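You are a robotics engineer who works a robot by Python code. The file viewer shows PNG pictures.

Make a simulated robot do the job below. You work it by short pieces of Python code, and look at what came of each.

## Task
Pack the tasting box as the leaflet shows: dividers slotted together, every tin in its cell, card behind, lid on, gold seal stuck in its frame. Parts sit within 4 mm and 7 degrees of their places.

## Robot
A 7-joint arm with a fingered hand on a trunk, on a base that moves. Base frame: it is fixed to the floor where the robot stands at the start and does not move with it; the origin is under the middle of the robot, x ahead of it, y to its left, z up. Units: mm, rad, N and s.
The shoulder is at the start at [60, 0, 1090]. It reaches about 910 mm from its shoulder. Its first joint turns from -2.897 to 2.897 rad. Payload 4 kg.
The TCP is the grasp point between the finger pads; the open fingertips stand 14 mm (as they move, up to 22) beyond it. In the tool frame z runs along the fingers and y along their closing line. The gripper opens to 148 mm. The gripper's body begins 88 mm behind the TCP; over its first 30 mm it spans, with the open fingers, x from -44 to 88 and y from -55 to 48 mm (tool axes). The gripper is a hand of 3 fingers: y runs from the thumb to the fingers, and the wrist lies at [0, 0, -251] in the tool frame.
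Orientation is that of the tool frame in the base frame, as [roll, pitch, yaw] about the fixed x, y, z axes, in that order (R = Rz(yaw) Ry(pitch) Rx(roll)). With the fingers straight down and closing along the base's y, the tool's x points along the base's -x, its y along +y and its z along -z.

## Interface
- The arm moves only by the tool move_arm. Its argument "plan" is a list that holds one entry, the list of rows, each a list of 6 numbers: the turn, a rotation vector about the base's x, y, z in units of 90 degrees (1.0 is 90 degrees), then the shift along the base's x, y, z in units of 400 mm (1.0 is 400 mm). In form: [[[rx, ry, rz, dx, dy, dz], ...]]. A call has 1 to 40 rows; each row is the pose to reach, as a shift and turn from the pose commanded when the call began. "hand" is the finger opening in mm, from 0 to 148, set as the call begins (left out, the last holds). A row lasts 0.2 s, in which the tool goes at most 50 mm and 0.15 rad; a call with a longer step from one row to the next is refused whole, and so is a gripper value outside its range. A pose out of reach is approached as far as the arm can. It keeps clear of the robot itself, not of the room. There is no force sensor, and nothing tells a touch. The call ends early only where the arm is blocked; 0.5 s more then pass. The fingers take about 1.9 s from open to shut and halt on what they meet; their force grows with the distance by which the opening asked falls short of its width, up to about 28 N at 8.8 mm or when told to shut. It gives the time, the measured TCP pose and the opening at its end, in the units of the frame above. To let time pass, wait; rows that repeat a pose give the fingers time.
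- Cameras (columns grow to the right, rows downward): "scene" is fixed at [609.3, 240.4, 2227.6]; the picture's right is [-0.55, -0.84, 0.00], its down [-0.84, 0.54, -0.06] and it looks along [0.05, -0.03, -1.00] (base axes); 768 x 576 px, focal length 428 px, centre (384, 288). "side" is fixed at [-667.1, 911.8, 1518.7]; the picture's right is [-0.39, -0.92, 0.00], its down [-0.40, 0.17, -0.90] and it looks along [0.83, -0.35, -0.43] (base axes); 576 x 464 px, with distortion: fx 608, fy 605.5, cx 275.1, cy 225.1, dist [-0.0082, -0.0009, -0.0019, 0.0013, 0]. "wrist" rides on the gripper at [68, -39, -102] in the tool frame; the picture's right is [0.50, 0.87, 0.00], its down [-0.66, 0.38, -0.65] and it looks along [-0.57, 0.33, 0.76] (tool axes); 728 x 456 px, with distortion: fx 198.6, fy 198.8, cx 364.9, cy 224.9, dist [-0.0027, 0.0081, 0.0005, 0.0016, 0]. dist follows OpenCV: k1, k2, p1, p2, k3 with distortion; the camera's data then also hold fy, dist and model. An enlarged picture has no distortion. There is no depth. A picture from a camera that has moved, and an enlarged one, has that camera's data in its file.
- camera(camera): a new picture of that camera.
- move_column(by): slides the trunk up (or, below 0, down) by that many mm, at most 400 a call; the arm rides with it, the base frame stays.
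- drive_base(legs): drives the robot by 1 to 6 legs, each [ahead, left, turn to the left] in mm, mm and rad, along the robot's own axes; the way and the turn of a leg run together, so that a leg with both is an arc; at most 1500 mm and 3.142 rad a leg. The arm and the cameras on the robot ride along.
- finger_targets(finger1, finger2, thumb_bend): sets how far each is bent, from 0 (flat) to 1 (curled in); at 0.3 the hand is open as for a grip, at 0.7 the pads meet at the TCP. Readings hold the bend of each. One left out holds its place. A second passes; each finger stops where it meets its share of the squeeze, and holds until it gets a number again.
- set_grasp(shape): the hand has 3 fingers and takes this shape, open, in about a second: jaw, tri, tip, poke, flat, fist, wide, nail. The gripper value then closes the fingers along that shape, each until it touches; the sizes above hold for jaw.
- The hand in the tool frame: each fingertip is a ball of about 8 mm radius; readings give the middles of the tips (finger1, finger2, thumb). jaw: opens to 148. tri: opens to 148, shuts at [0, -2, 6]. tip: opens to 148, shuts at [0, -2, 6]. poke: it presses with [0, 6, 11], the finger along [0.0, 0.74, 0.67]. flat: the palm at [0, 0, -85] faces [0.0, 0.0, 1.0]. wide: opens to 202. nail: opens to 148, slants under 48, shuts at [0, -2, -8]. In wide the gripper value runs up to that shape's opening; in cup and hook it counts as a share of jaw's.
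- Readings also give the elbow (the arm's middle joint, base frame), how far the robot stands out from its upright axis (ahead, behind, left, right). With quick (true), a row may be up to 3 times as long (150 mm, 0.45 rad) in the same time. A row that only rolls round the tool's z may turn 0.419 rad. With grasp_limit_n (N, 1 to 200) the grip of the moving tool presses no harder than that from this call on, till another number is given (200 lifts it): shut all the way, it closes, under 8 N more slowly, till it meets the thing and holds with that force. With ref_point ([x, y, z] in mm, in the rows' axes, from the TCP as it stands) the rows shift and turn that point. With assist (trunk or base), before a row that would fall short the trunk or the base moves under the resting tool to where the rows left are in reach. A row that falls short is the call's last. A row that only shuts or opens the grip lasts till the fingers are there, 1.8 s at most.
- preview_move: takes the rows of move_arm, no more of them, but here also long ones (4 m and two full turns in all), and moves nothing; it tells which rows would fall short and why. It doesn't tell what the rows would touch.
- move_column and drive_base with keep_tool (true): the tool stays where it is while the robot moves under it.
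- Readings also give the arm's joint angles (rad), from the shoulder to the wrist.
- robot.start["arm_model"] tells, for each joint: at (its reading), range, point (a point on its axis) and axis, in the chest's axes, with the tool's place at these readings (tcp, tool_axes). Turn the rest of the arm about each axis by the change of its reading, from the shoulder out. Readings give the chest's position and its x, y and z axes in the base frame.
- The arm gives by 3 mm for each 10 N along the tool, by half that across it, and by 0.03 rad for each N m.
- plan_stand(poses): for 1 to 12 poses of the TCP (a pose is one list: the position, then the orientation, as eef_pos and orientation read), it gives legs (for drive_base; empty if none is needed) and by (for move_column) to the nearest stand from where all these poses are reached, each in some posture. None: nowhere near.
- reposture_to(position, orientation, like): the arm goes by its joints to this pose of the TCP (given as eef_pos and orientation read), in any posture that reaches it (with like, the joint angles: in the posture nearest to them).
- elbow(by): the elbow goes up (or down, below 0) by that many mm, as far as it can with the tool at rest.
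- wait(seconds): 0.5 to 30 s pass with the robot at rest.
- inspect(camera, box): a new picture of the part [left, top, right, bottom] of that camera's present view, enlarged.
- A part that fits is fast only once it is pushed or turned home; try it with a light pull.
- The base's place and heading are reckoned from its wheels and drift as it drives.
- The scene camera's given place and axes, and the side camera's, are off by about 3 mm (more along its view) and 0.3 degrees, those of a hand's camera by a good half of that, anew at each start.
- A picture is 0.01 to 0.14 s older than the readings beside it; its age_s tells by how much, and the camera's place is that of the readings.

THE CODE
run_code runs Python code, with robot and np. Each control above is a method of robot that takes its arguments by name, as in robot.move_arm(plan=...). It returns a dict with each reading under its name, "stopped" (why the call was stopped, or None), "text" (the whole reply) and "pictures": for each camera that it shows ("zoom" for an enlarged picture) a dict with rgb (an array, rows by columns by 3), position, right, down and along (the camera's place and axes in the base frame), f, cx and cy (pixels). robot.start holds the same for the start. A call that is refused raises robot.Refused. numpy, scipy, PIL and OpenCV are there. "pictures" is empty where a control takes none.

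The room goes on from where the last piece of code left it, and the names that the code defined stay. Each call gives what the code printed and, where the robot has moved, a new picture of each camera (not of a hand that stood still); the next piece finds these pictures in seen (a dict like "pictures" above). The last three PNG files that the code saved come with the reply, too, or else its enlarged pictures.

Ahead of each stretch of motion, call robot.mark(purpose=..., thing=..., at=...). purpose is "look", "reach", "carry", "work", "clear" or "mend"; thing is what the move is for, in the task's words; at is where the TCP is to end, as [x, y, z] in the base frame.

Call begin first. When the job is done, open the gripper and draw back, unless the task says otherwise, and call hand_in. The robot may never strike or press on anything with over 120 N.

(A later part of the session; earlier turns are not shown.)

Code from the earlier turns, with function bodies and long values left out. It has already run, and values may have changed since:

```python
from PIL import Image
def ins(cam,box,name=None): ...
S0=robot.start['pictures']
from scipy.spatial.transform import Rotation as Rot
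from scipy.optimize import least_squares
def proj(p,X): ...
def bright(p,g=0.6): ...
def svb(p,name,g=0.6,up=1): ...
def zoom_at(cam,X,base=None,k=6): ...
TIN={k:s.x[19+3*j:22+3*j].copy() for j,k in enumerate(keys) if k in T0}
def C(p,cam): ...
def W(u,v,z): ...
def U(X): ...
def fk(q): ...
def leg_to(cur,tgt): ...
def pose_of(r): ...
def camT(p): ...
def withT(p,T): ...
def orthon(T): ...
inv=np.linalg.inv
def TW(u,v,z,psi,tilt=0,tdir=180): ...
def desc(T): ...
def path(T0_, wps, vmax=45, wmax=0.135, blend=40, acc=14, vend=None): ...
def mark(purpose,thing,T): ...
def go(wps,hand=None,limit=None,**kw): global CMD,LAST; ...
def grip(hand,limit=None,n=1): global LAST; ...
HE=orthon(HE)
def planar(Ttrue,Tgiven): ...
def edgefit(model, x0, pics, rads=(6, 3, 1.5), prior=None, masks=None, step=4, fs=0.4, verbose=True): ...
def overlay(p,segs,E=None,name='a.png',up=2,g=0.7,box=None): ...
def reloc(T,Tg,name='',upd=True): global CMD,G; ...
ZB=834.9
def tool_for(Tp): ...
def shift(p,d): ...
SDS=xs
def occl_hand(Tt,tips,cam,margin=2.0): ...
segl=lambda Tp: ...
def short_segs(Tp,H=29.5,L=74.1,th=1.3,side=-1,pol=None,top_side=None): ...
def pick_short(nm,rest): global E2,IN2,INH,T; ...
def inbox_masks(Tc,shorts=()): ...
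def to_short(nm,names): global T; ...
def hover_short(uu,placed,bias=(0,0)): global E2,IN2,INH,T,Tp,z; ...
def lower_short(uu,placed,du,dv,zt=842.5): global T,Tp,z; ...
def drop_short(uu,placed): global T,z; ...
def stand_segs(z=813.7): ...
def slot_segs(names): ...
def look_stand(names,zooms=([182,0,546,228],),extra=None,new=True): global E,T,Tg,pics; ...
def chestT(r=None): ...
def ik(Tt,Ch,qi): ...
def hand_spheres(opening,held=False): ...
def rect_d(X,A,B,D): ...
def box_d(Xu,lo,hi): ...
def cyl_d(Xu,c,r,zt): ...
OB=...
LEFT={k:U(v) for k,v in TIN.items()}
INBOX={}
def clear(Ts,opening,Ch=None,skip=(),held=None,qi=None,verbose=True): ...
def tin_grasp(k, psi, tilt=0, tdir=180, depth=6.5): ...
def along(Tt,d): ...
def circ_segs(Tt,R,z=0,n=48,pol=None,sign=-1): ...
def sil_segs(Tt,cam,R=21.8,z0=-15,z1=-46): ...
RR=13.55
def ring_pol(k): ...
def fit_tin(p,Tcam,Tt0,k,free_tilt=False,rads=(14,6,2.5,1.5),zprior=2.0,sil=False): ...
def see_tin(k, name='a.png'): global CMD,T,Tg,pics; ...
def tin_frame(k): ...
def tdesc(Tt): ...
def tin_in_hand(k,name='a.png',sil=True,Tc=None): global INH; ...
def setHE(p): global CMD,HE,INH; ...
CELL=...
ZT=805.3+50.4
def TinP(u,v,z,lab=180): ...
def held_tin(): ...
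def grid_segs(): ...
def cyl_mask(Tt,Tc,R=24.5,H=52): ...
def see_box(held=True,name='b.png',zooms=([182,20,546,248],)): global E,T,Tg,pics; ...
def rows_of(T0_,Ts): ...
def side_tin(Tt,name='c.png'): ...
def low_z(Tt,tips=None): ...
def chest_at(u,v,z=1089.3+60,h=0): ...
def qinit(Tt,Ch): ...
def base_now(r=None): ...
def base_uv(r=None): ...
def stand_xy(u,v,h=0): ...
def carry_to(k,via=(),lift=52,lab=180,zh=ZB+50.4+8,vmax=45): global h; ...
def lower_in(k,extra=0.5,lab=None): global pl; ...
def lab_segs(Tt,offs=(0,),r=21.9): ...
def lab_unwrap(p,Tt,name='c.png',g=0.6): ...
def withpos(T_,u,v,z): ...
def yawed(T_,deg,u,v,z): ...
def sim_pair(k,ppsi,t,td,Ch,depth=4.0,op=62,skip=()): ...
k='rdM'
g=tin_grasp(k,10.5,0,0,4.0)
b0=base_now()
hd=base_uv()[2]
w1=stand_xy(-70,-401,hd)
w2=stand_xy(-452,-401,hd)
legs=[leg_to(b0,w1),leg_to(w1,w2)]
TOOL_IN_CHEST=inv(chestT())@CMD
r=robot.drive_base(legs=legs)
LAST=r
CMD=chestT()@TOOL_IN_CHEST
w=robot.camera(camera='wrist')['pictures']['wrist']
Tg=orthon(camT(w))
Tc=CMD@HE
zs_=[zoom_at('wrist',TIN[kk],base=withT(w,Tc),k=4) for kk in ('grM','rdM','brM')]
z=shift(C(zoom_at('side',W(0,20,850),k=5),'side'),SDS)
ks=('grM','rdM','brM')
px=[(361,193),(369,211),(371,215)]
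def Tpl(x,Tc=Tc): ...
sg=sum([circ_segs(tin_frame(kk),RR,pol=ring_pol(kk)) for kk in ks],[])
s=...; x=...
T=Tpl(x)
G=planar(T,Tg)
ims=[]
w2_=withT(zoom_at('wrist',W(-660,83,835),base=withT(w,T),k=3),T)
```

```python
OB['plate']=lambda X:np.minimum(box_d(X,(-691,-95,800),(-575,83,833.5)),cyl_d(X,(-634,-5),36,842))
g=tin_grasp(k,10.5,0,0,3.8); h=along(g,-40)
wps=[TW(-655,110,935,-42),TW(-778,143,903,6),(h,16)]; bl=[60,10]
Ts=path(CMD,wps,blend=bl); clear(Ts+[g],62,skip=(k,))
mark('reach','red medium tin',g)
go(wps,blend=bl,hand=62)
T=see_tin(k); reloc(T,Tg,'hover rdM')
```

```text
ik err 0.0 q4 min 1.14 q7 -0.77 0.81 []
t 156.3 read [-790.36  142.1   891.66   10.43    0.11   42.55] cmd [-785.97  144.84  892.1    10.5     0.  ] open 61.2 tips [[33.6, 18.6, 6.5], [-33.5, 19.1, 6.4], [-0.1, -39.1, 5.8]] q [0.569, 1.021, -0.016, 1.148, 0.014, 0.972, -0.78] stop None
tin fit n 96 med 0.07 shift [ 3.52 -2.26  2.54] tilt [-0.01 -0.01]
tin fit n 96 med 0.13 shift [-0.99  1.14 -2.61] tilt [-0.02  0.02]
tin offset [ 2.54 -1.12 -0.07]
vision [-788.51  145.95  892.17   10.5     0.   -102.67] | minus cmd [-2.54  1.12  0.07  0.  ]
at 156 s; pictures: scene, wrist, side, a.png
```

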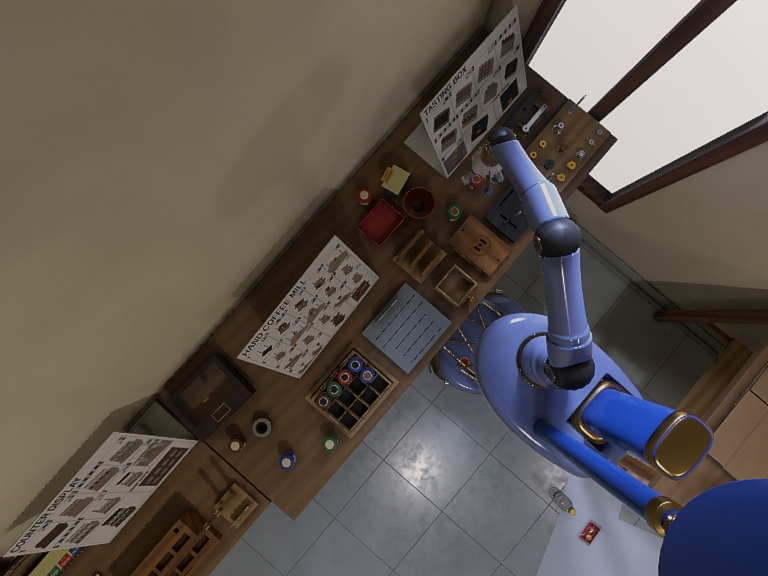

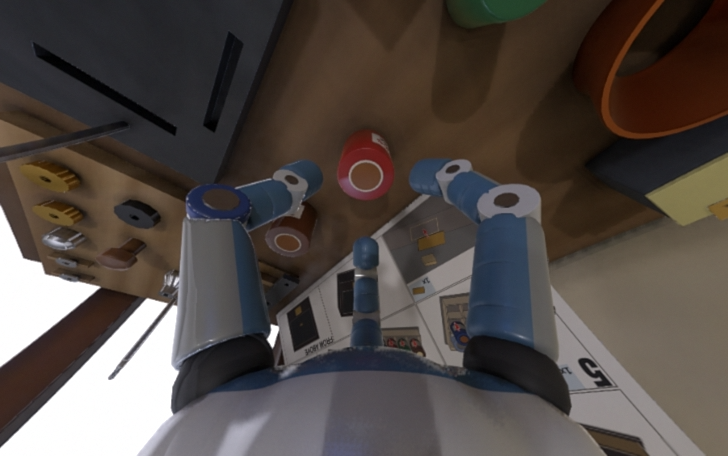

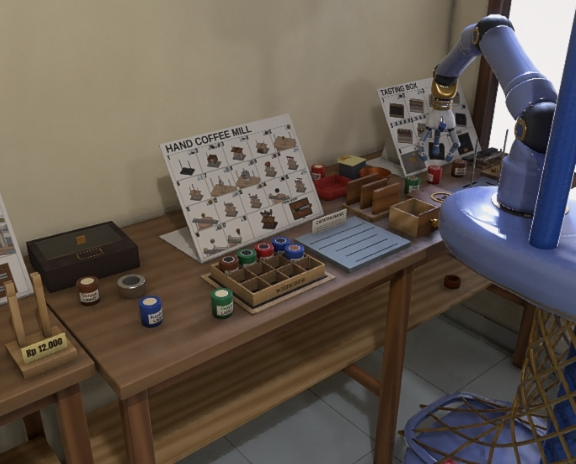

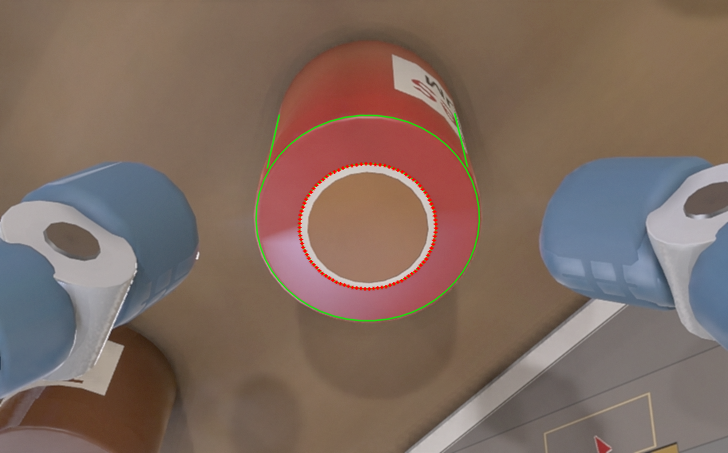

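```python
p1=ins('wrist',[370,170,530,330]); p2=ins('wrist',[260,250,400,370])
Image.fromarray(np.hstack([np.rot90(bright(p1,0.55),2),])).save('b.png'); Image.fromarray(np.rot90(bright(p2,0.55),2)).save('c.png')
mid=withpos(g,*U(g[:3,3])[:2],875)
go([(mid,16),(g,18)],blend=8)
INH=inv(CMD)@tin_frame(k)
grip(30,limit=14)
Tt=tin_in_hand(k)
```

```text
t 157.4 read [-786.55  145.63  851.97   10.32    0.11   42.44] cmd [-785.97  144.84  852.1    10.5     0.  ] open 61.2 tips [[33.6, 18.6, 6.5], [-33.5, 19.1, 6.4], [-0.1, -39.1, 5.8]] q [0.565, 1.084, -0.016, 1.157, 0.014, 0.899, -0.775] stop None
t 158.5 read [-786.65  145.6   851.67   10.32    0.12   83.81] cmd [-785.97  144.84  852.1    10.5     0.  ] open 42.5 tips [[22.9, 13.6, 4.9], [-23.0, 14.1, 4.2], [0.0, -28.6, 5.0]] q [0.565, 1.084, -0.016, 1.157, 0.014, 0.897, -0.775] stop None
tin fit n 96 med 0.08 shift [ 0.71 -0.04  3.36] tilt [-0.04 -0.  ]
tin fit n 96 med 0.15 shift [-0.75  0.86 -1.31] tilt [-0.06 -0.27]
tin now [-786.01  145.66  852.48   -0.19   -0.2    55.5 ] in hand [-0.19  0.8  -0.38] axis [-0. -0. -1.]
at 159 s; pictures: scene, wrist, side, b.png, c.png, a.png
```

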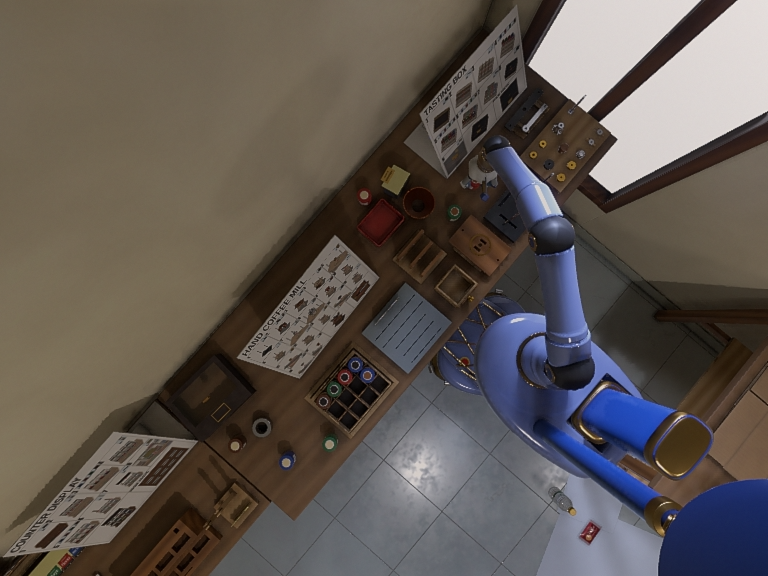

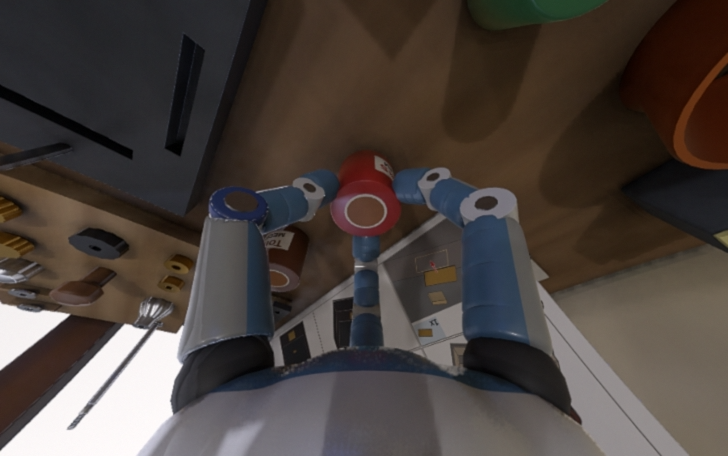

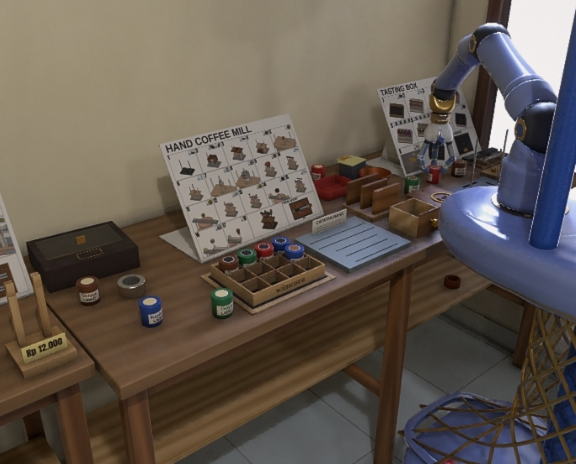

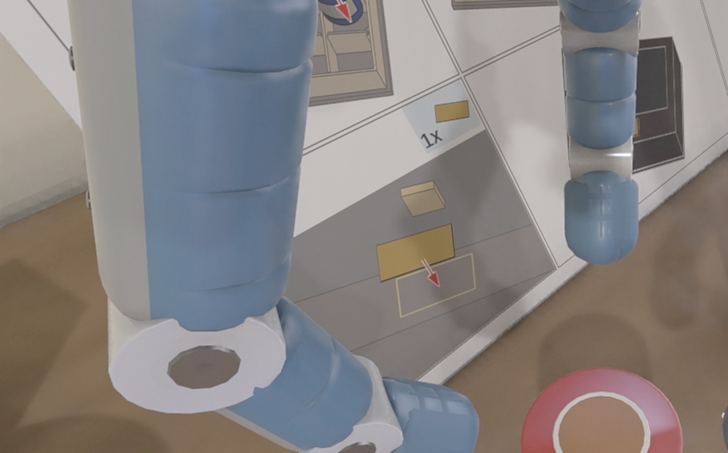

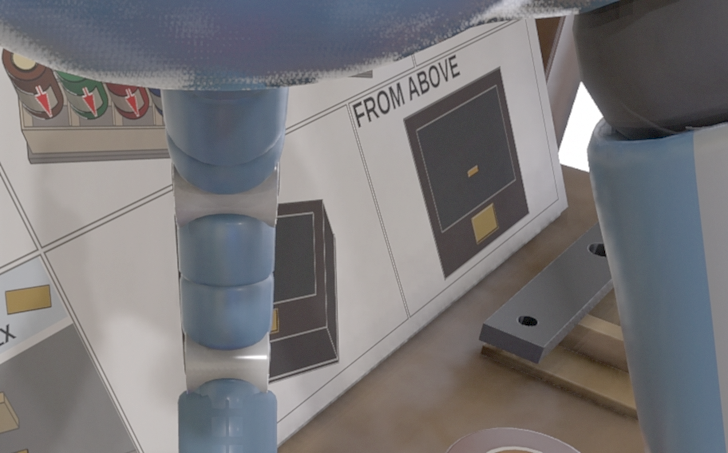

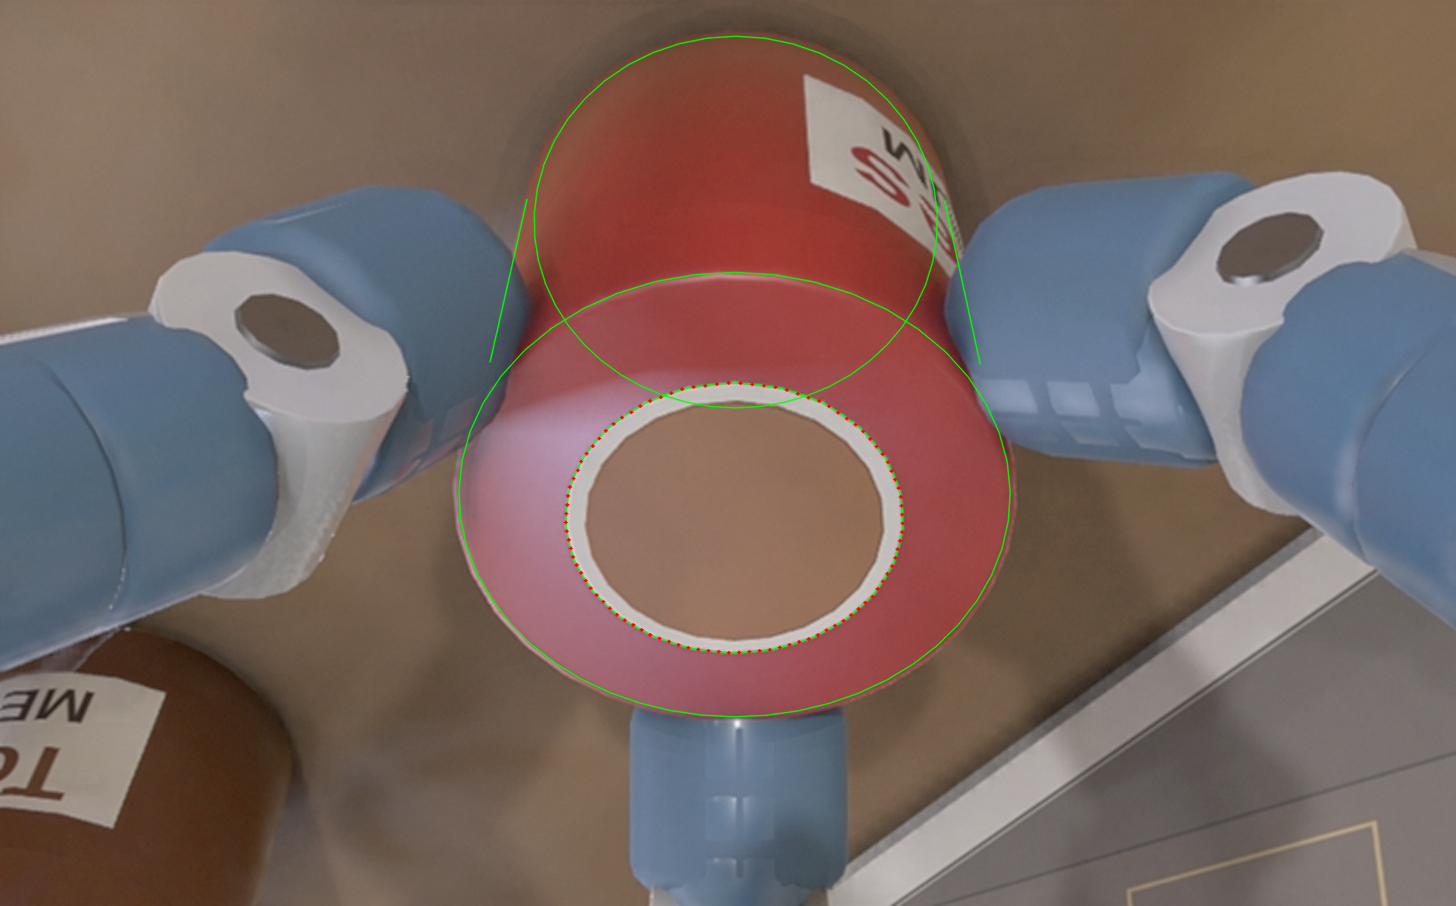

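```python
LEFT.pop(k,None); c=CELL[k]; h=tool_for(TinP(c[0],c[1],ZB+50.4+26,180)); pre=h.copy(); pre[2,3]=926
wps=[(withpos(CMD,-778,140,920),30),yawed(CMD,25,-640,110,955),yawed(CMD,60,-420,60,955),yawed(CMD,110,-110,8,935),pre,(h,16)]
bl=[30,60,60,40,10]
Ts=path(CMD,wps,blend=bl); clear(Ts,43,held=held_tin()); print(desc(h),len(Ts))
mark('carry','red medium tin',tool_for(TinP(*CELL[k],ZT)))
go(wps,blend=bl)
T=see_box(); Tt=tin_in_hand(k,Tc=T)
```

```text
ik err 0.0 q4 min 1.18 q7 -1.45 -0.77 [((10.0, 22, 81), 'blM'), ((10.0, 22, 83), 'rdD'), ((11.1, 0, 83), 'table'), ((17.1, 11, 83), 'rack'), ((24.3, 22, 79), 'box'), ((24.9, 19, 83), 'blD'), ((28.6, 22, 84), 'grD')]
[-25.9    0.24 910.92 135.     0.28 168.3 ] 23
t 163.6 read [-28.02   1.   910.87 134.71   0.42 159.18] cmd [-25.9    0.24 910.92 135.     0.28] open 42.2 tips [[23.2, 13.8, 5.1], [-23.6, 12.8, 5.7], [0.0, -28.6, 5.0]] q [-0.593, 0.932, 0.517, 1.396, -0.518, 0.946, -1.126] stop None
edgefit n [279, 250] med 0.256
tool [-22.93  -1.59 910.13 134.85   0.55 176.36] minus cmd [ 2.97 -1.83 -0.79 -0.15]
tin fit n 96 med 0.09 shift [-1.47  0.53  1.48] tilt [-0.05  0.01]
tin fit n 96 med 0.13 shift [ 1.27  0.17 -1.52] tilt [-0.06 -0.31]
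tin now [-22.43  -1.33 910.47  -0.08   0.03 179.85] in hand [-0.54  0.17 -0.34] axis [-0.01 -0.01 -1.  ]
at 164 s; pictures: scene, wrist, side, b.png, a.png
```

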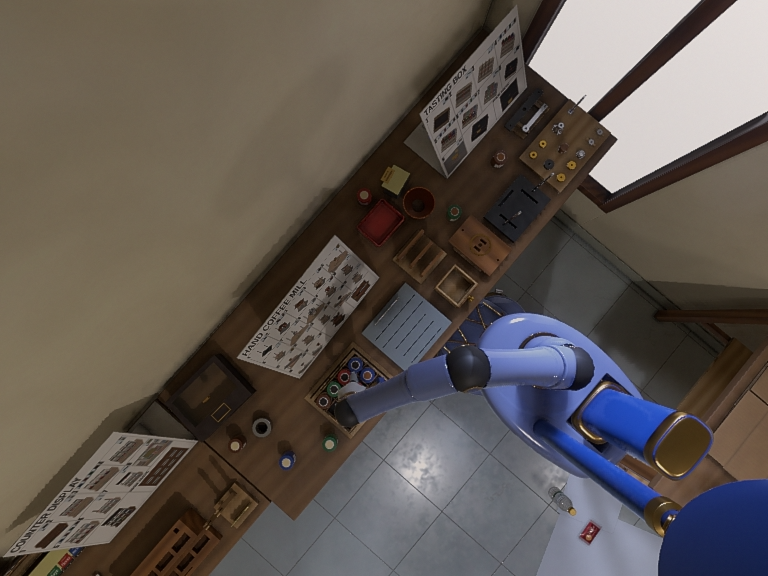

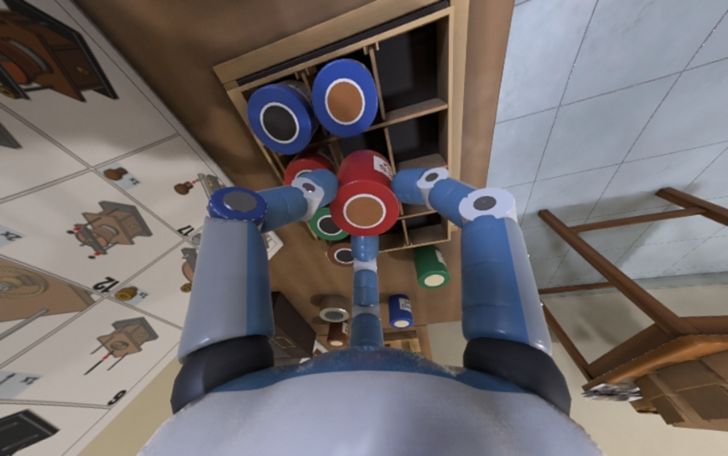

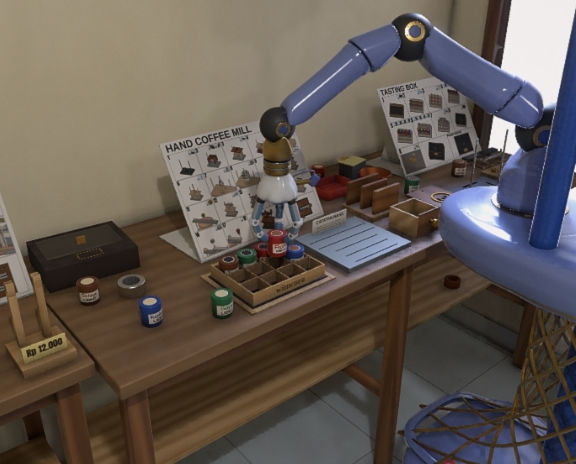

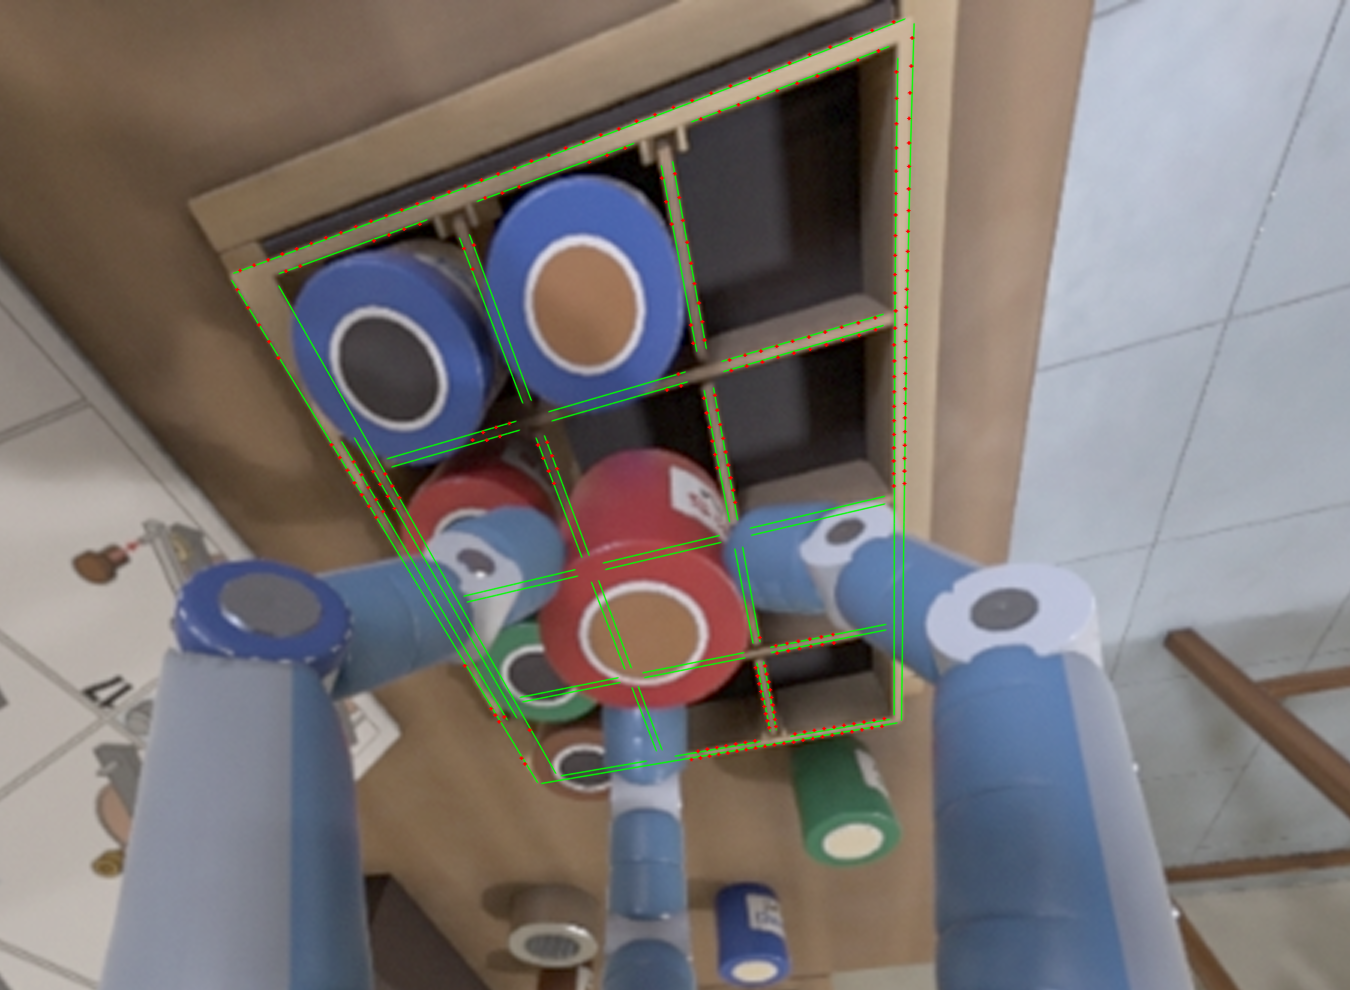

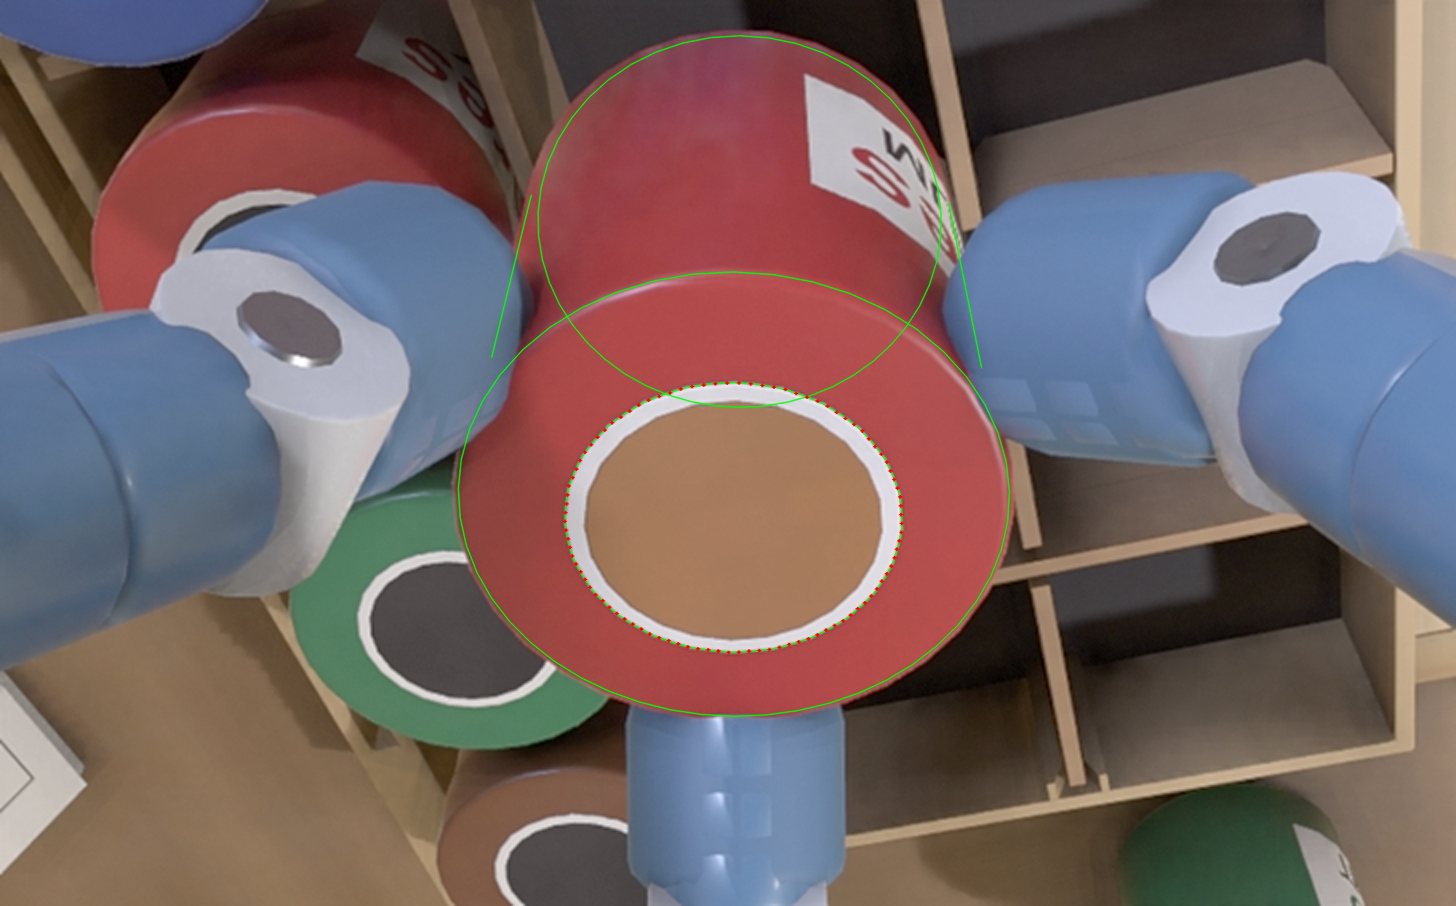

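```python
reloc(T,Tg,'over cell rdM')
def lower_in(k,extra=0.5,lab=None,dz=0):
    global pl
    td_=tdesc(CMD@INH); lab=td_[5] if lab is None else lab
    c=CELL[k]; pl=tool_for(TinP(c[0],c[1],ZT,lab)); lift=max(extra,ZB+11.5-low_z(pl).min())+dz; pl[2,3]+=lift; print('lift',lift)
    mid=tool_for(TinP(c[0],c[1],max(ZB+50.4+2.5,td_[2]-12),lab))
    go([(mid,12),(pl,12)],blend=4)
lower_in(k)
T=see_box(); Tt=tin_in_hand(k,Tc=T); print(low_z(T@inv(HE)))
z=side_tin(Tt)
```

```text
vision [-22.93  -1.59 910.13 134.85   0.55 176.36] | minus cmd [ 2.97 -1.83 -0.79 -0.15]
lift 0.5
t 165.2 read [ -25.07   -2.22  855.08  134.71    0.39 -177.85] cmd [-25.7   -0.46 855.86 134.85   0.59] open 42.4 tips [[23.2, 13.8, 5.1], [-23.6, 12.8, 5.7], [0.0, -28.6, 5.0]] q [-0.613, 1.026, 0.475, 1.396, -0.557, 0.85, -1.105] stop None
edgefit n [240, 142] med 0.346
tool [-25.21  -0.5  854.58 134.86   0.47 161.48] minus cmd [ 0.49 -0.04 -1.28  0.01]
tin fit n 96 med 0.12 shift [-1.64 -0.15  1.82] tilt [-0.06  0.  ]
tin fit n 96 med 0.15 shift [ 1.4   0.17 -1.66] tilt [-0.12  0.07]
tin now [-24.95  -0.22 855.07  -0.08   0.06 179.86] in hand [-0.39 -0.01 -0.49] axis [-0.   -0.01 -1.  ]
[849.29 848.87 849.79]
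at 165 s; pictures: scene, wrist, side, b.png, a.png, c.png
```

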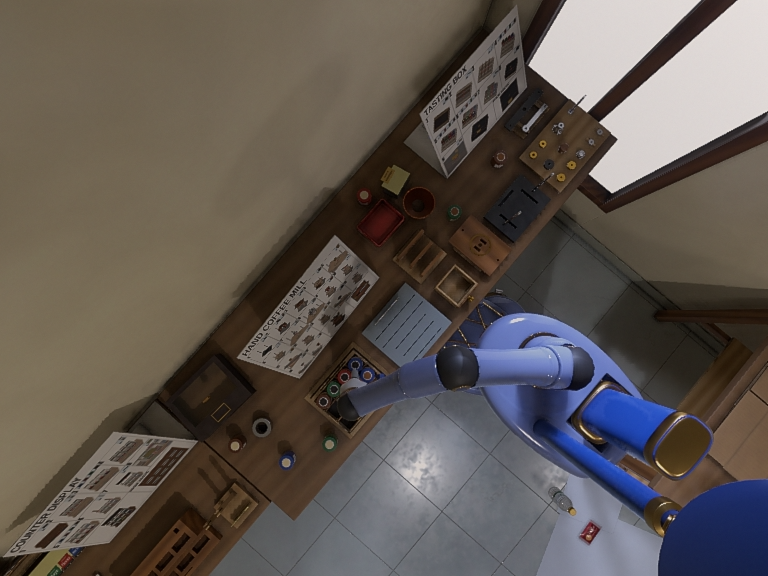

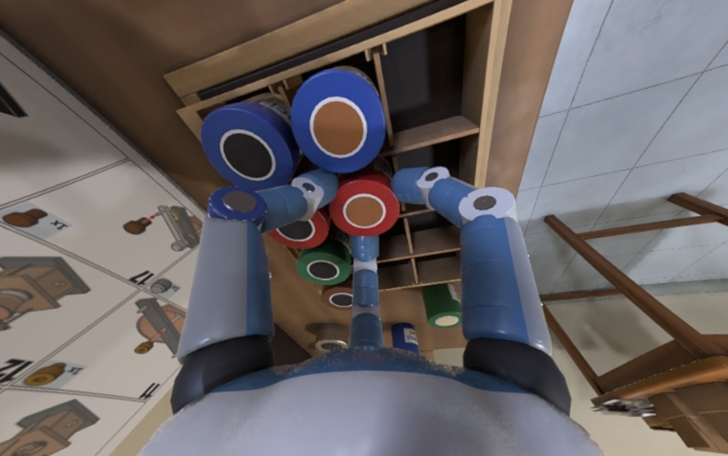

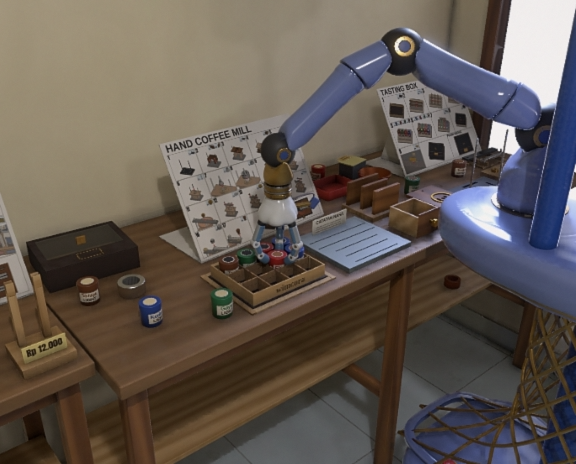

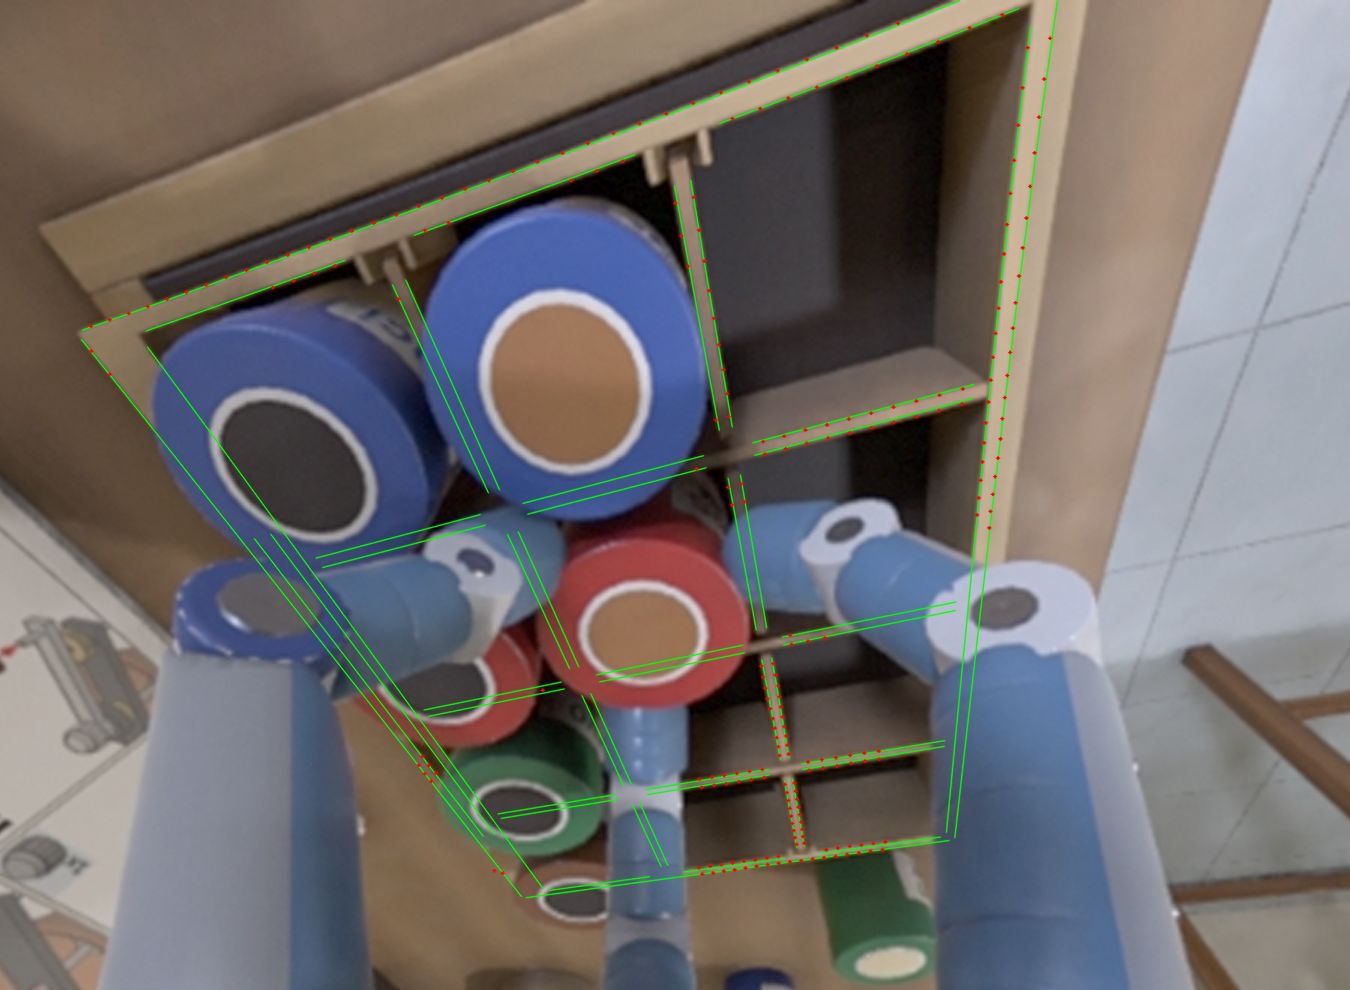

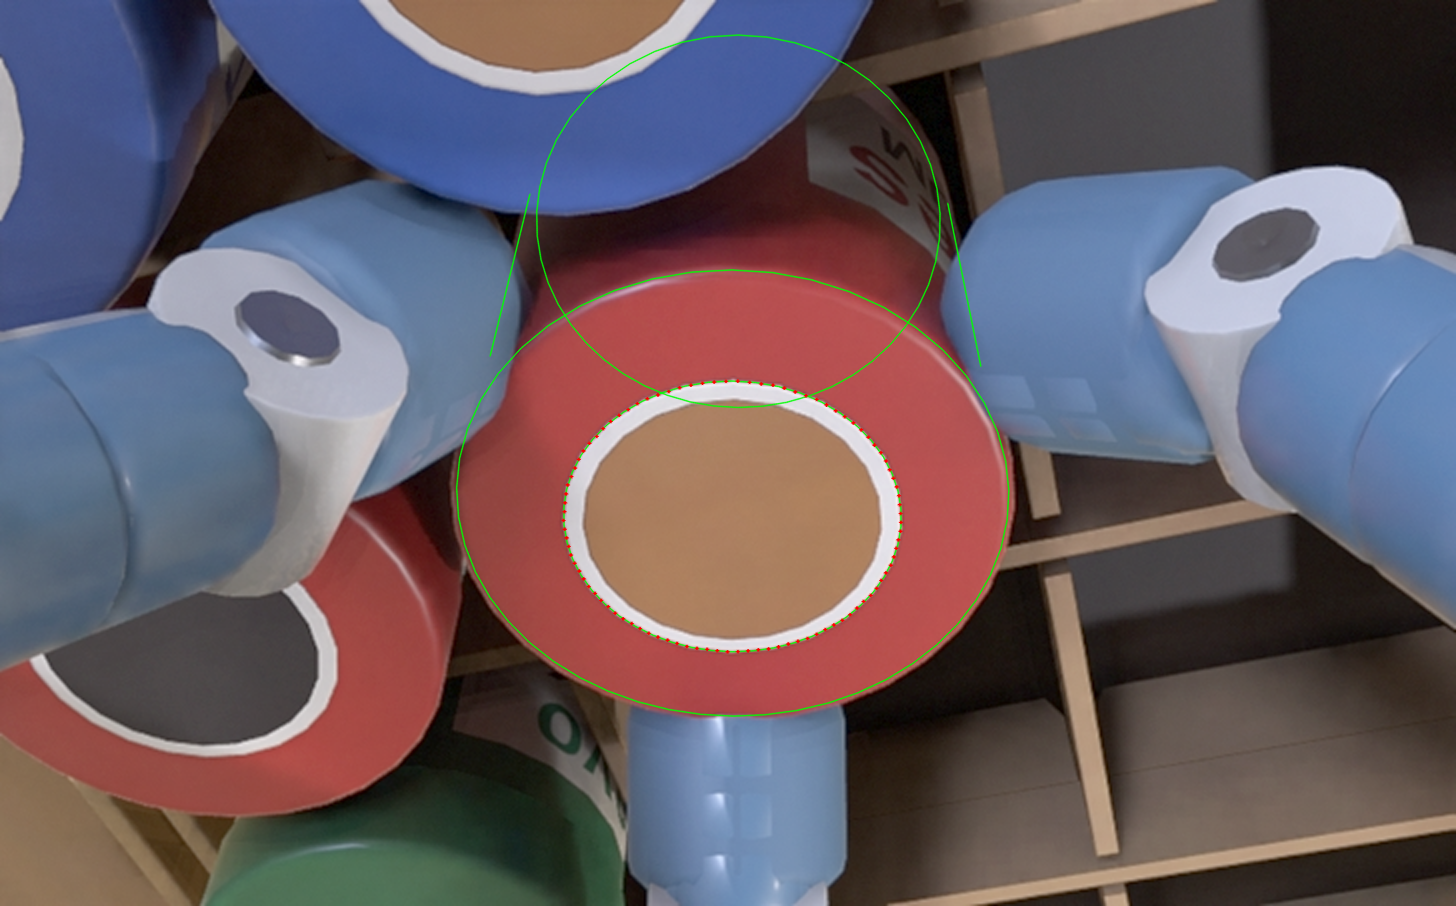

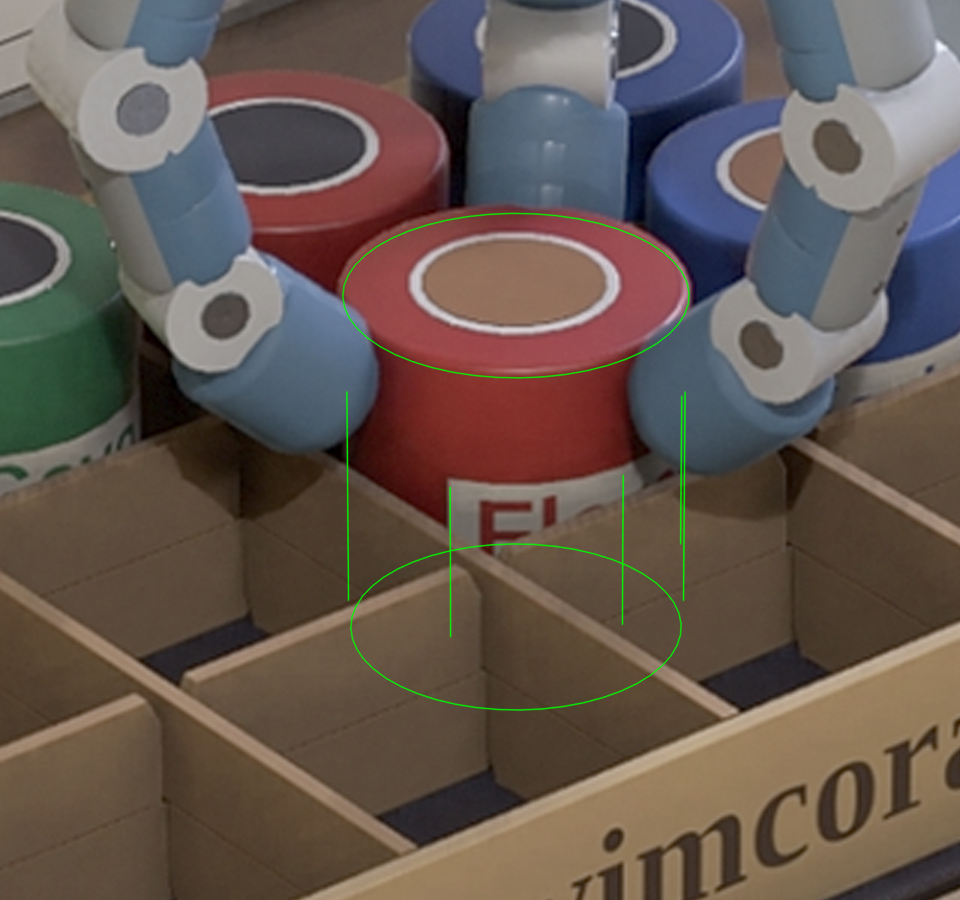

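```python
INBOX[k]=CELL[k]; reloc(T,Tg,'placed rdM')
up=CMD.copy(); up[2,3]+=34
k='grM'; g=tin_grasp(k,124,0,0,3.5); h=along(g,-40)
wps=[(up,20),TW(-220,35,925,132),TW(-500,90,928,127),TW(-645,127,908,124),(h,16)]; bl=[12,60,50,10]
Ts=path(CMD,wps,blend=bl); clear(Ts+[g],58,skip=('rdM',k))
mark('clear','red medium tin',up); grip(50)
mark('reach','green medium tin',g)
def go_open(wps,hand,nfirst,**kw):
    # same path, the fingers open only after the first rows
    global CMD,LAST
    Ts=path(CMD,wps,**kw); print('rows',len(Ts))
    return go(wps,hand=hand,**kw)
go([(up,20)]+wps[1:],blend=bl)
T=see_tin(k); reloc(T,Tg,'hover grM')
z=shift(C(zoom_at('side',W(0,20,850),k=5),'side'),SDS); sg=[]
for kk,c in INBOX.items(): Tt=TinP(c[0],c[1],855.3); sg+=circ_segs(Tt,RR)
overlay(z,sg,None,'b.png',up=2)
```

```text
vision [-25.21  -0.5  854.58 134.86   0.47 161.48] | minus cmd [ 0.49 -0.04 -1.28  0.01]
ik err 0.0 q4 min 1.4 q7 -2.57 -1.4 [((1.8, 0, 44), 'blD'), ((2.4, 0, 44), 'blM'), ((2.9, 0, 44), 'rdD'), ((4.7, 20, 14), 'plate'), ((9.7, 0, 28), 'grD'), ((12.8, 0, 14), 'box'), ((14.9, 15, 29), 'rack'), ((23.5, 20, 24), 'hopper')]
t 166.5 read [-24.74  -1.85 855.71 134.71   0.52 168.08] cmd [-25.21  -0.5  854.58 134.86   0.47] open 49.9 tips [[28.9, 15.9, 6.1], [-28.0, 16.6, 5.6], [0.5, -32.2, 6.5]] q [-0.613, 1.026, 0.475, 1.396, -0.557, 0.85, -1.105] stop None
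t 170.9 read [-657.87  127.15  893.11  124.12    0.49  -55.88] cmd [-658.03  129.06  892.4   124.      0.  ] open 51.1 tips [[28.9, 15.9, 6.1], [-29.1, 17.3, 5.8], [-0.3, -32.4, 6.0]] q [0.71, 0.876, 0.469, 1.557, -0.482, 0.831, -2.238] stop None
tin fit n 96 med 0.06 shift [ 1.51 -3.42  0.46] tilt [ 0.02 -0.  ]
tin fit n 96 med 0.11 shift [ 1.42  0.37 -2.34] tilt [-0.02 -0.02]
tin offset [ 2.94 -3.05 -1.88]
vision [-660.97  132.11  894.28  124.      0.     18.11] | minus cmd [-2.94  3.05  1.88  0.  ]
at 171 s; pictures: scene, wrist, side, a.png, b.png
```

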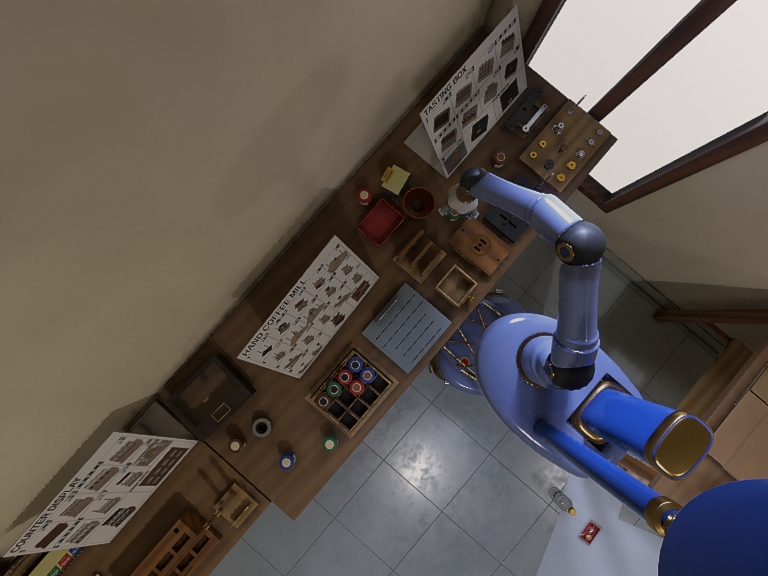

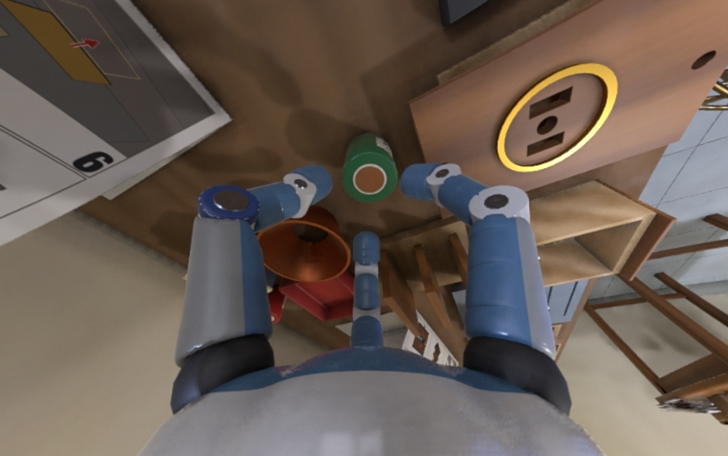

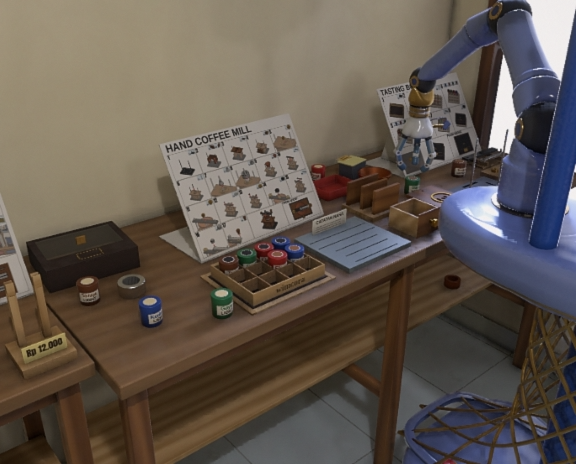

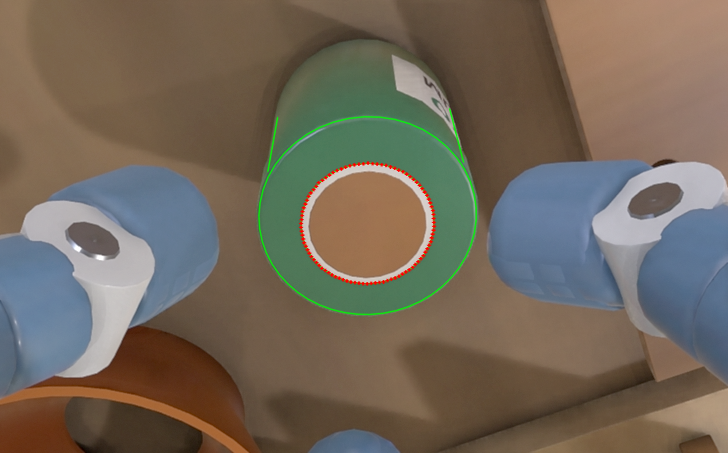

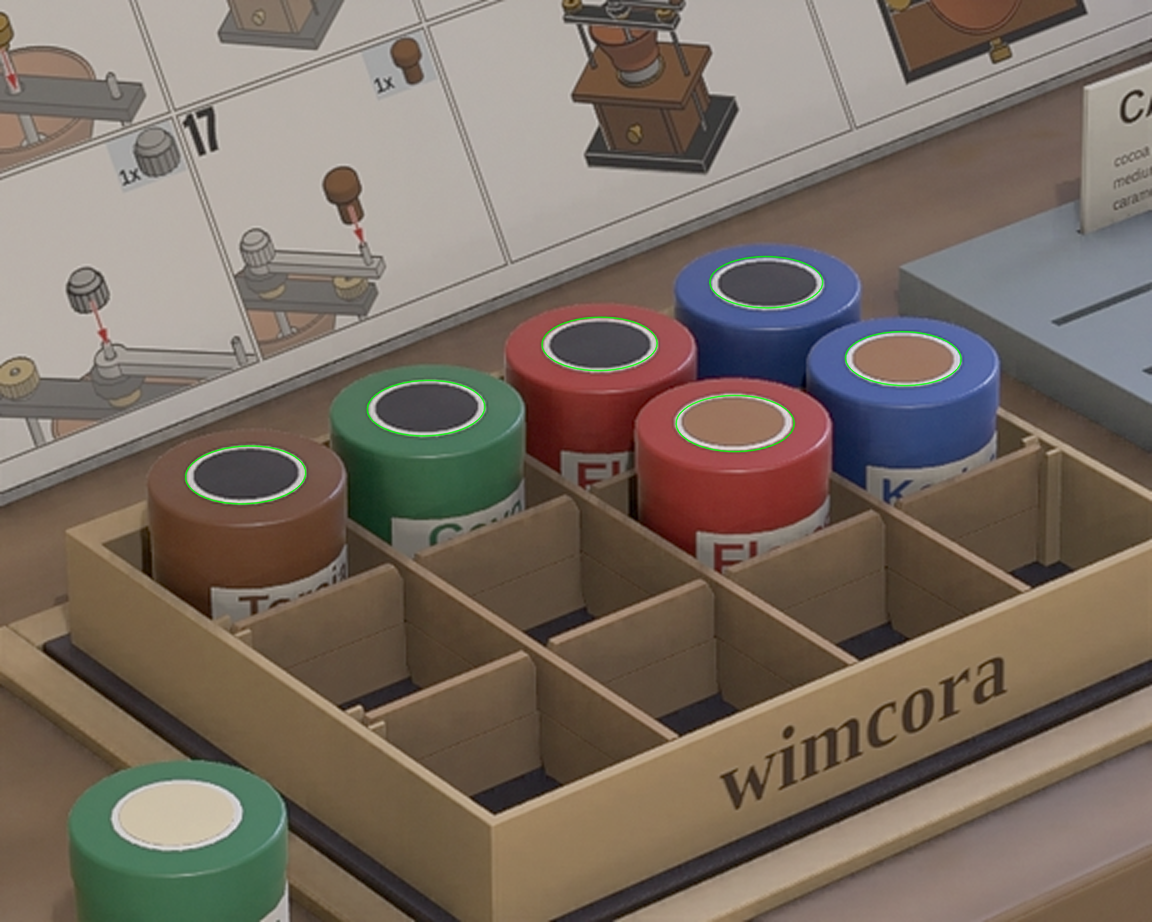

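```python
def pick(k,g,hand=None,zmid=23):
    global INH,Tt
    go([(along(g,-zmid),14),(g,16)],blend=8,hand=hand)
    INH=inv(CMD)@tin_frame(k)
    grip(30,limit=14)
    Tt=tin_in_hand(k)
pick(k,g,hand=59)
```

```text
t 172.1 read [-656.01  128.95  853.78  124.12    0.38  -55.88] cmd [-658.03  129.06  852.4   124.      0.  ] open 59.2 tips [[31.7, 18.5, 5.9], [-32.2, 19.6, 6.4], [0.9, -37.2, 6.5]] q [0.684, 0.946, 0.433, 1.569, -0.515, 0.747, -2.206] stop None
t 173.4 read [-656.3   128.87  853.88  124.17    0.34  -75.5 ] cmd [-658.03  129.06  852.4   124.      0.  ] open 41.2 tips [[23.6, 14.3, 5.4], [-23.6, 12.7, 4.5], [0.0, -26.6, 4.9]] q [0.684, 0.946, 0.433, 1.569, -0.517, 0.747, -2.206] stop None
tin fit n 96 med 0.11 shift [-0.41 -1.1   1.61] tilt [-0.05 -0.02]
tin fit n 96 med 0.13 shift [ 1.03  0.31 -1.27] tilt [-0.38 -0.93]
tin now [-657.41  128.27  850.77   -0.55    0.84  169.  ] in hand [0.31 0.96 1.63] axis [-0.01 -0.02 -1.  ]
at 173 s; pictures: scene, wrist, side, a.png
```

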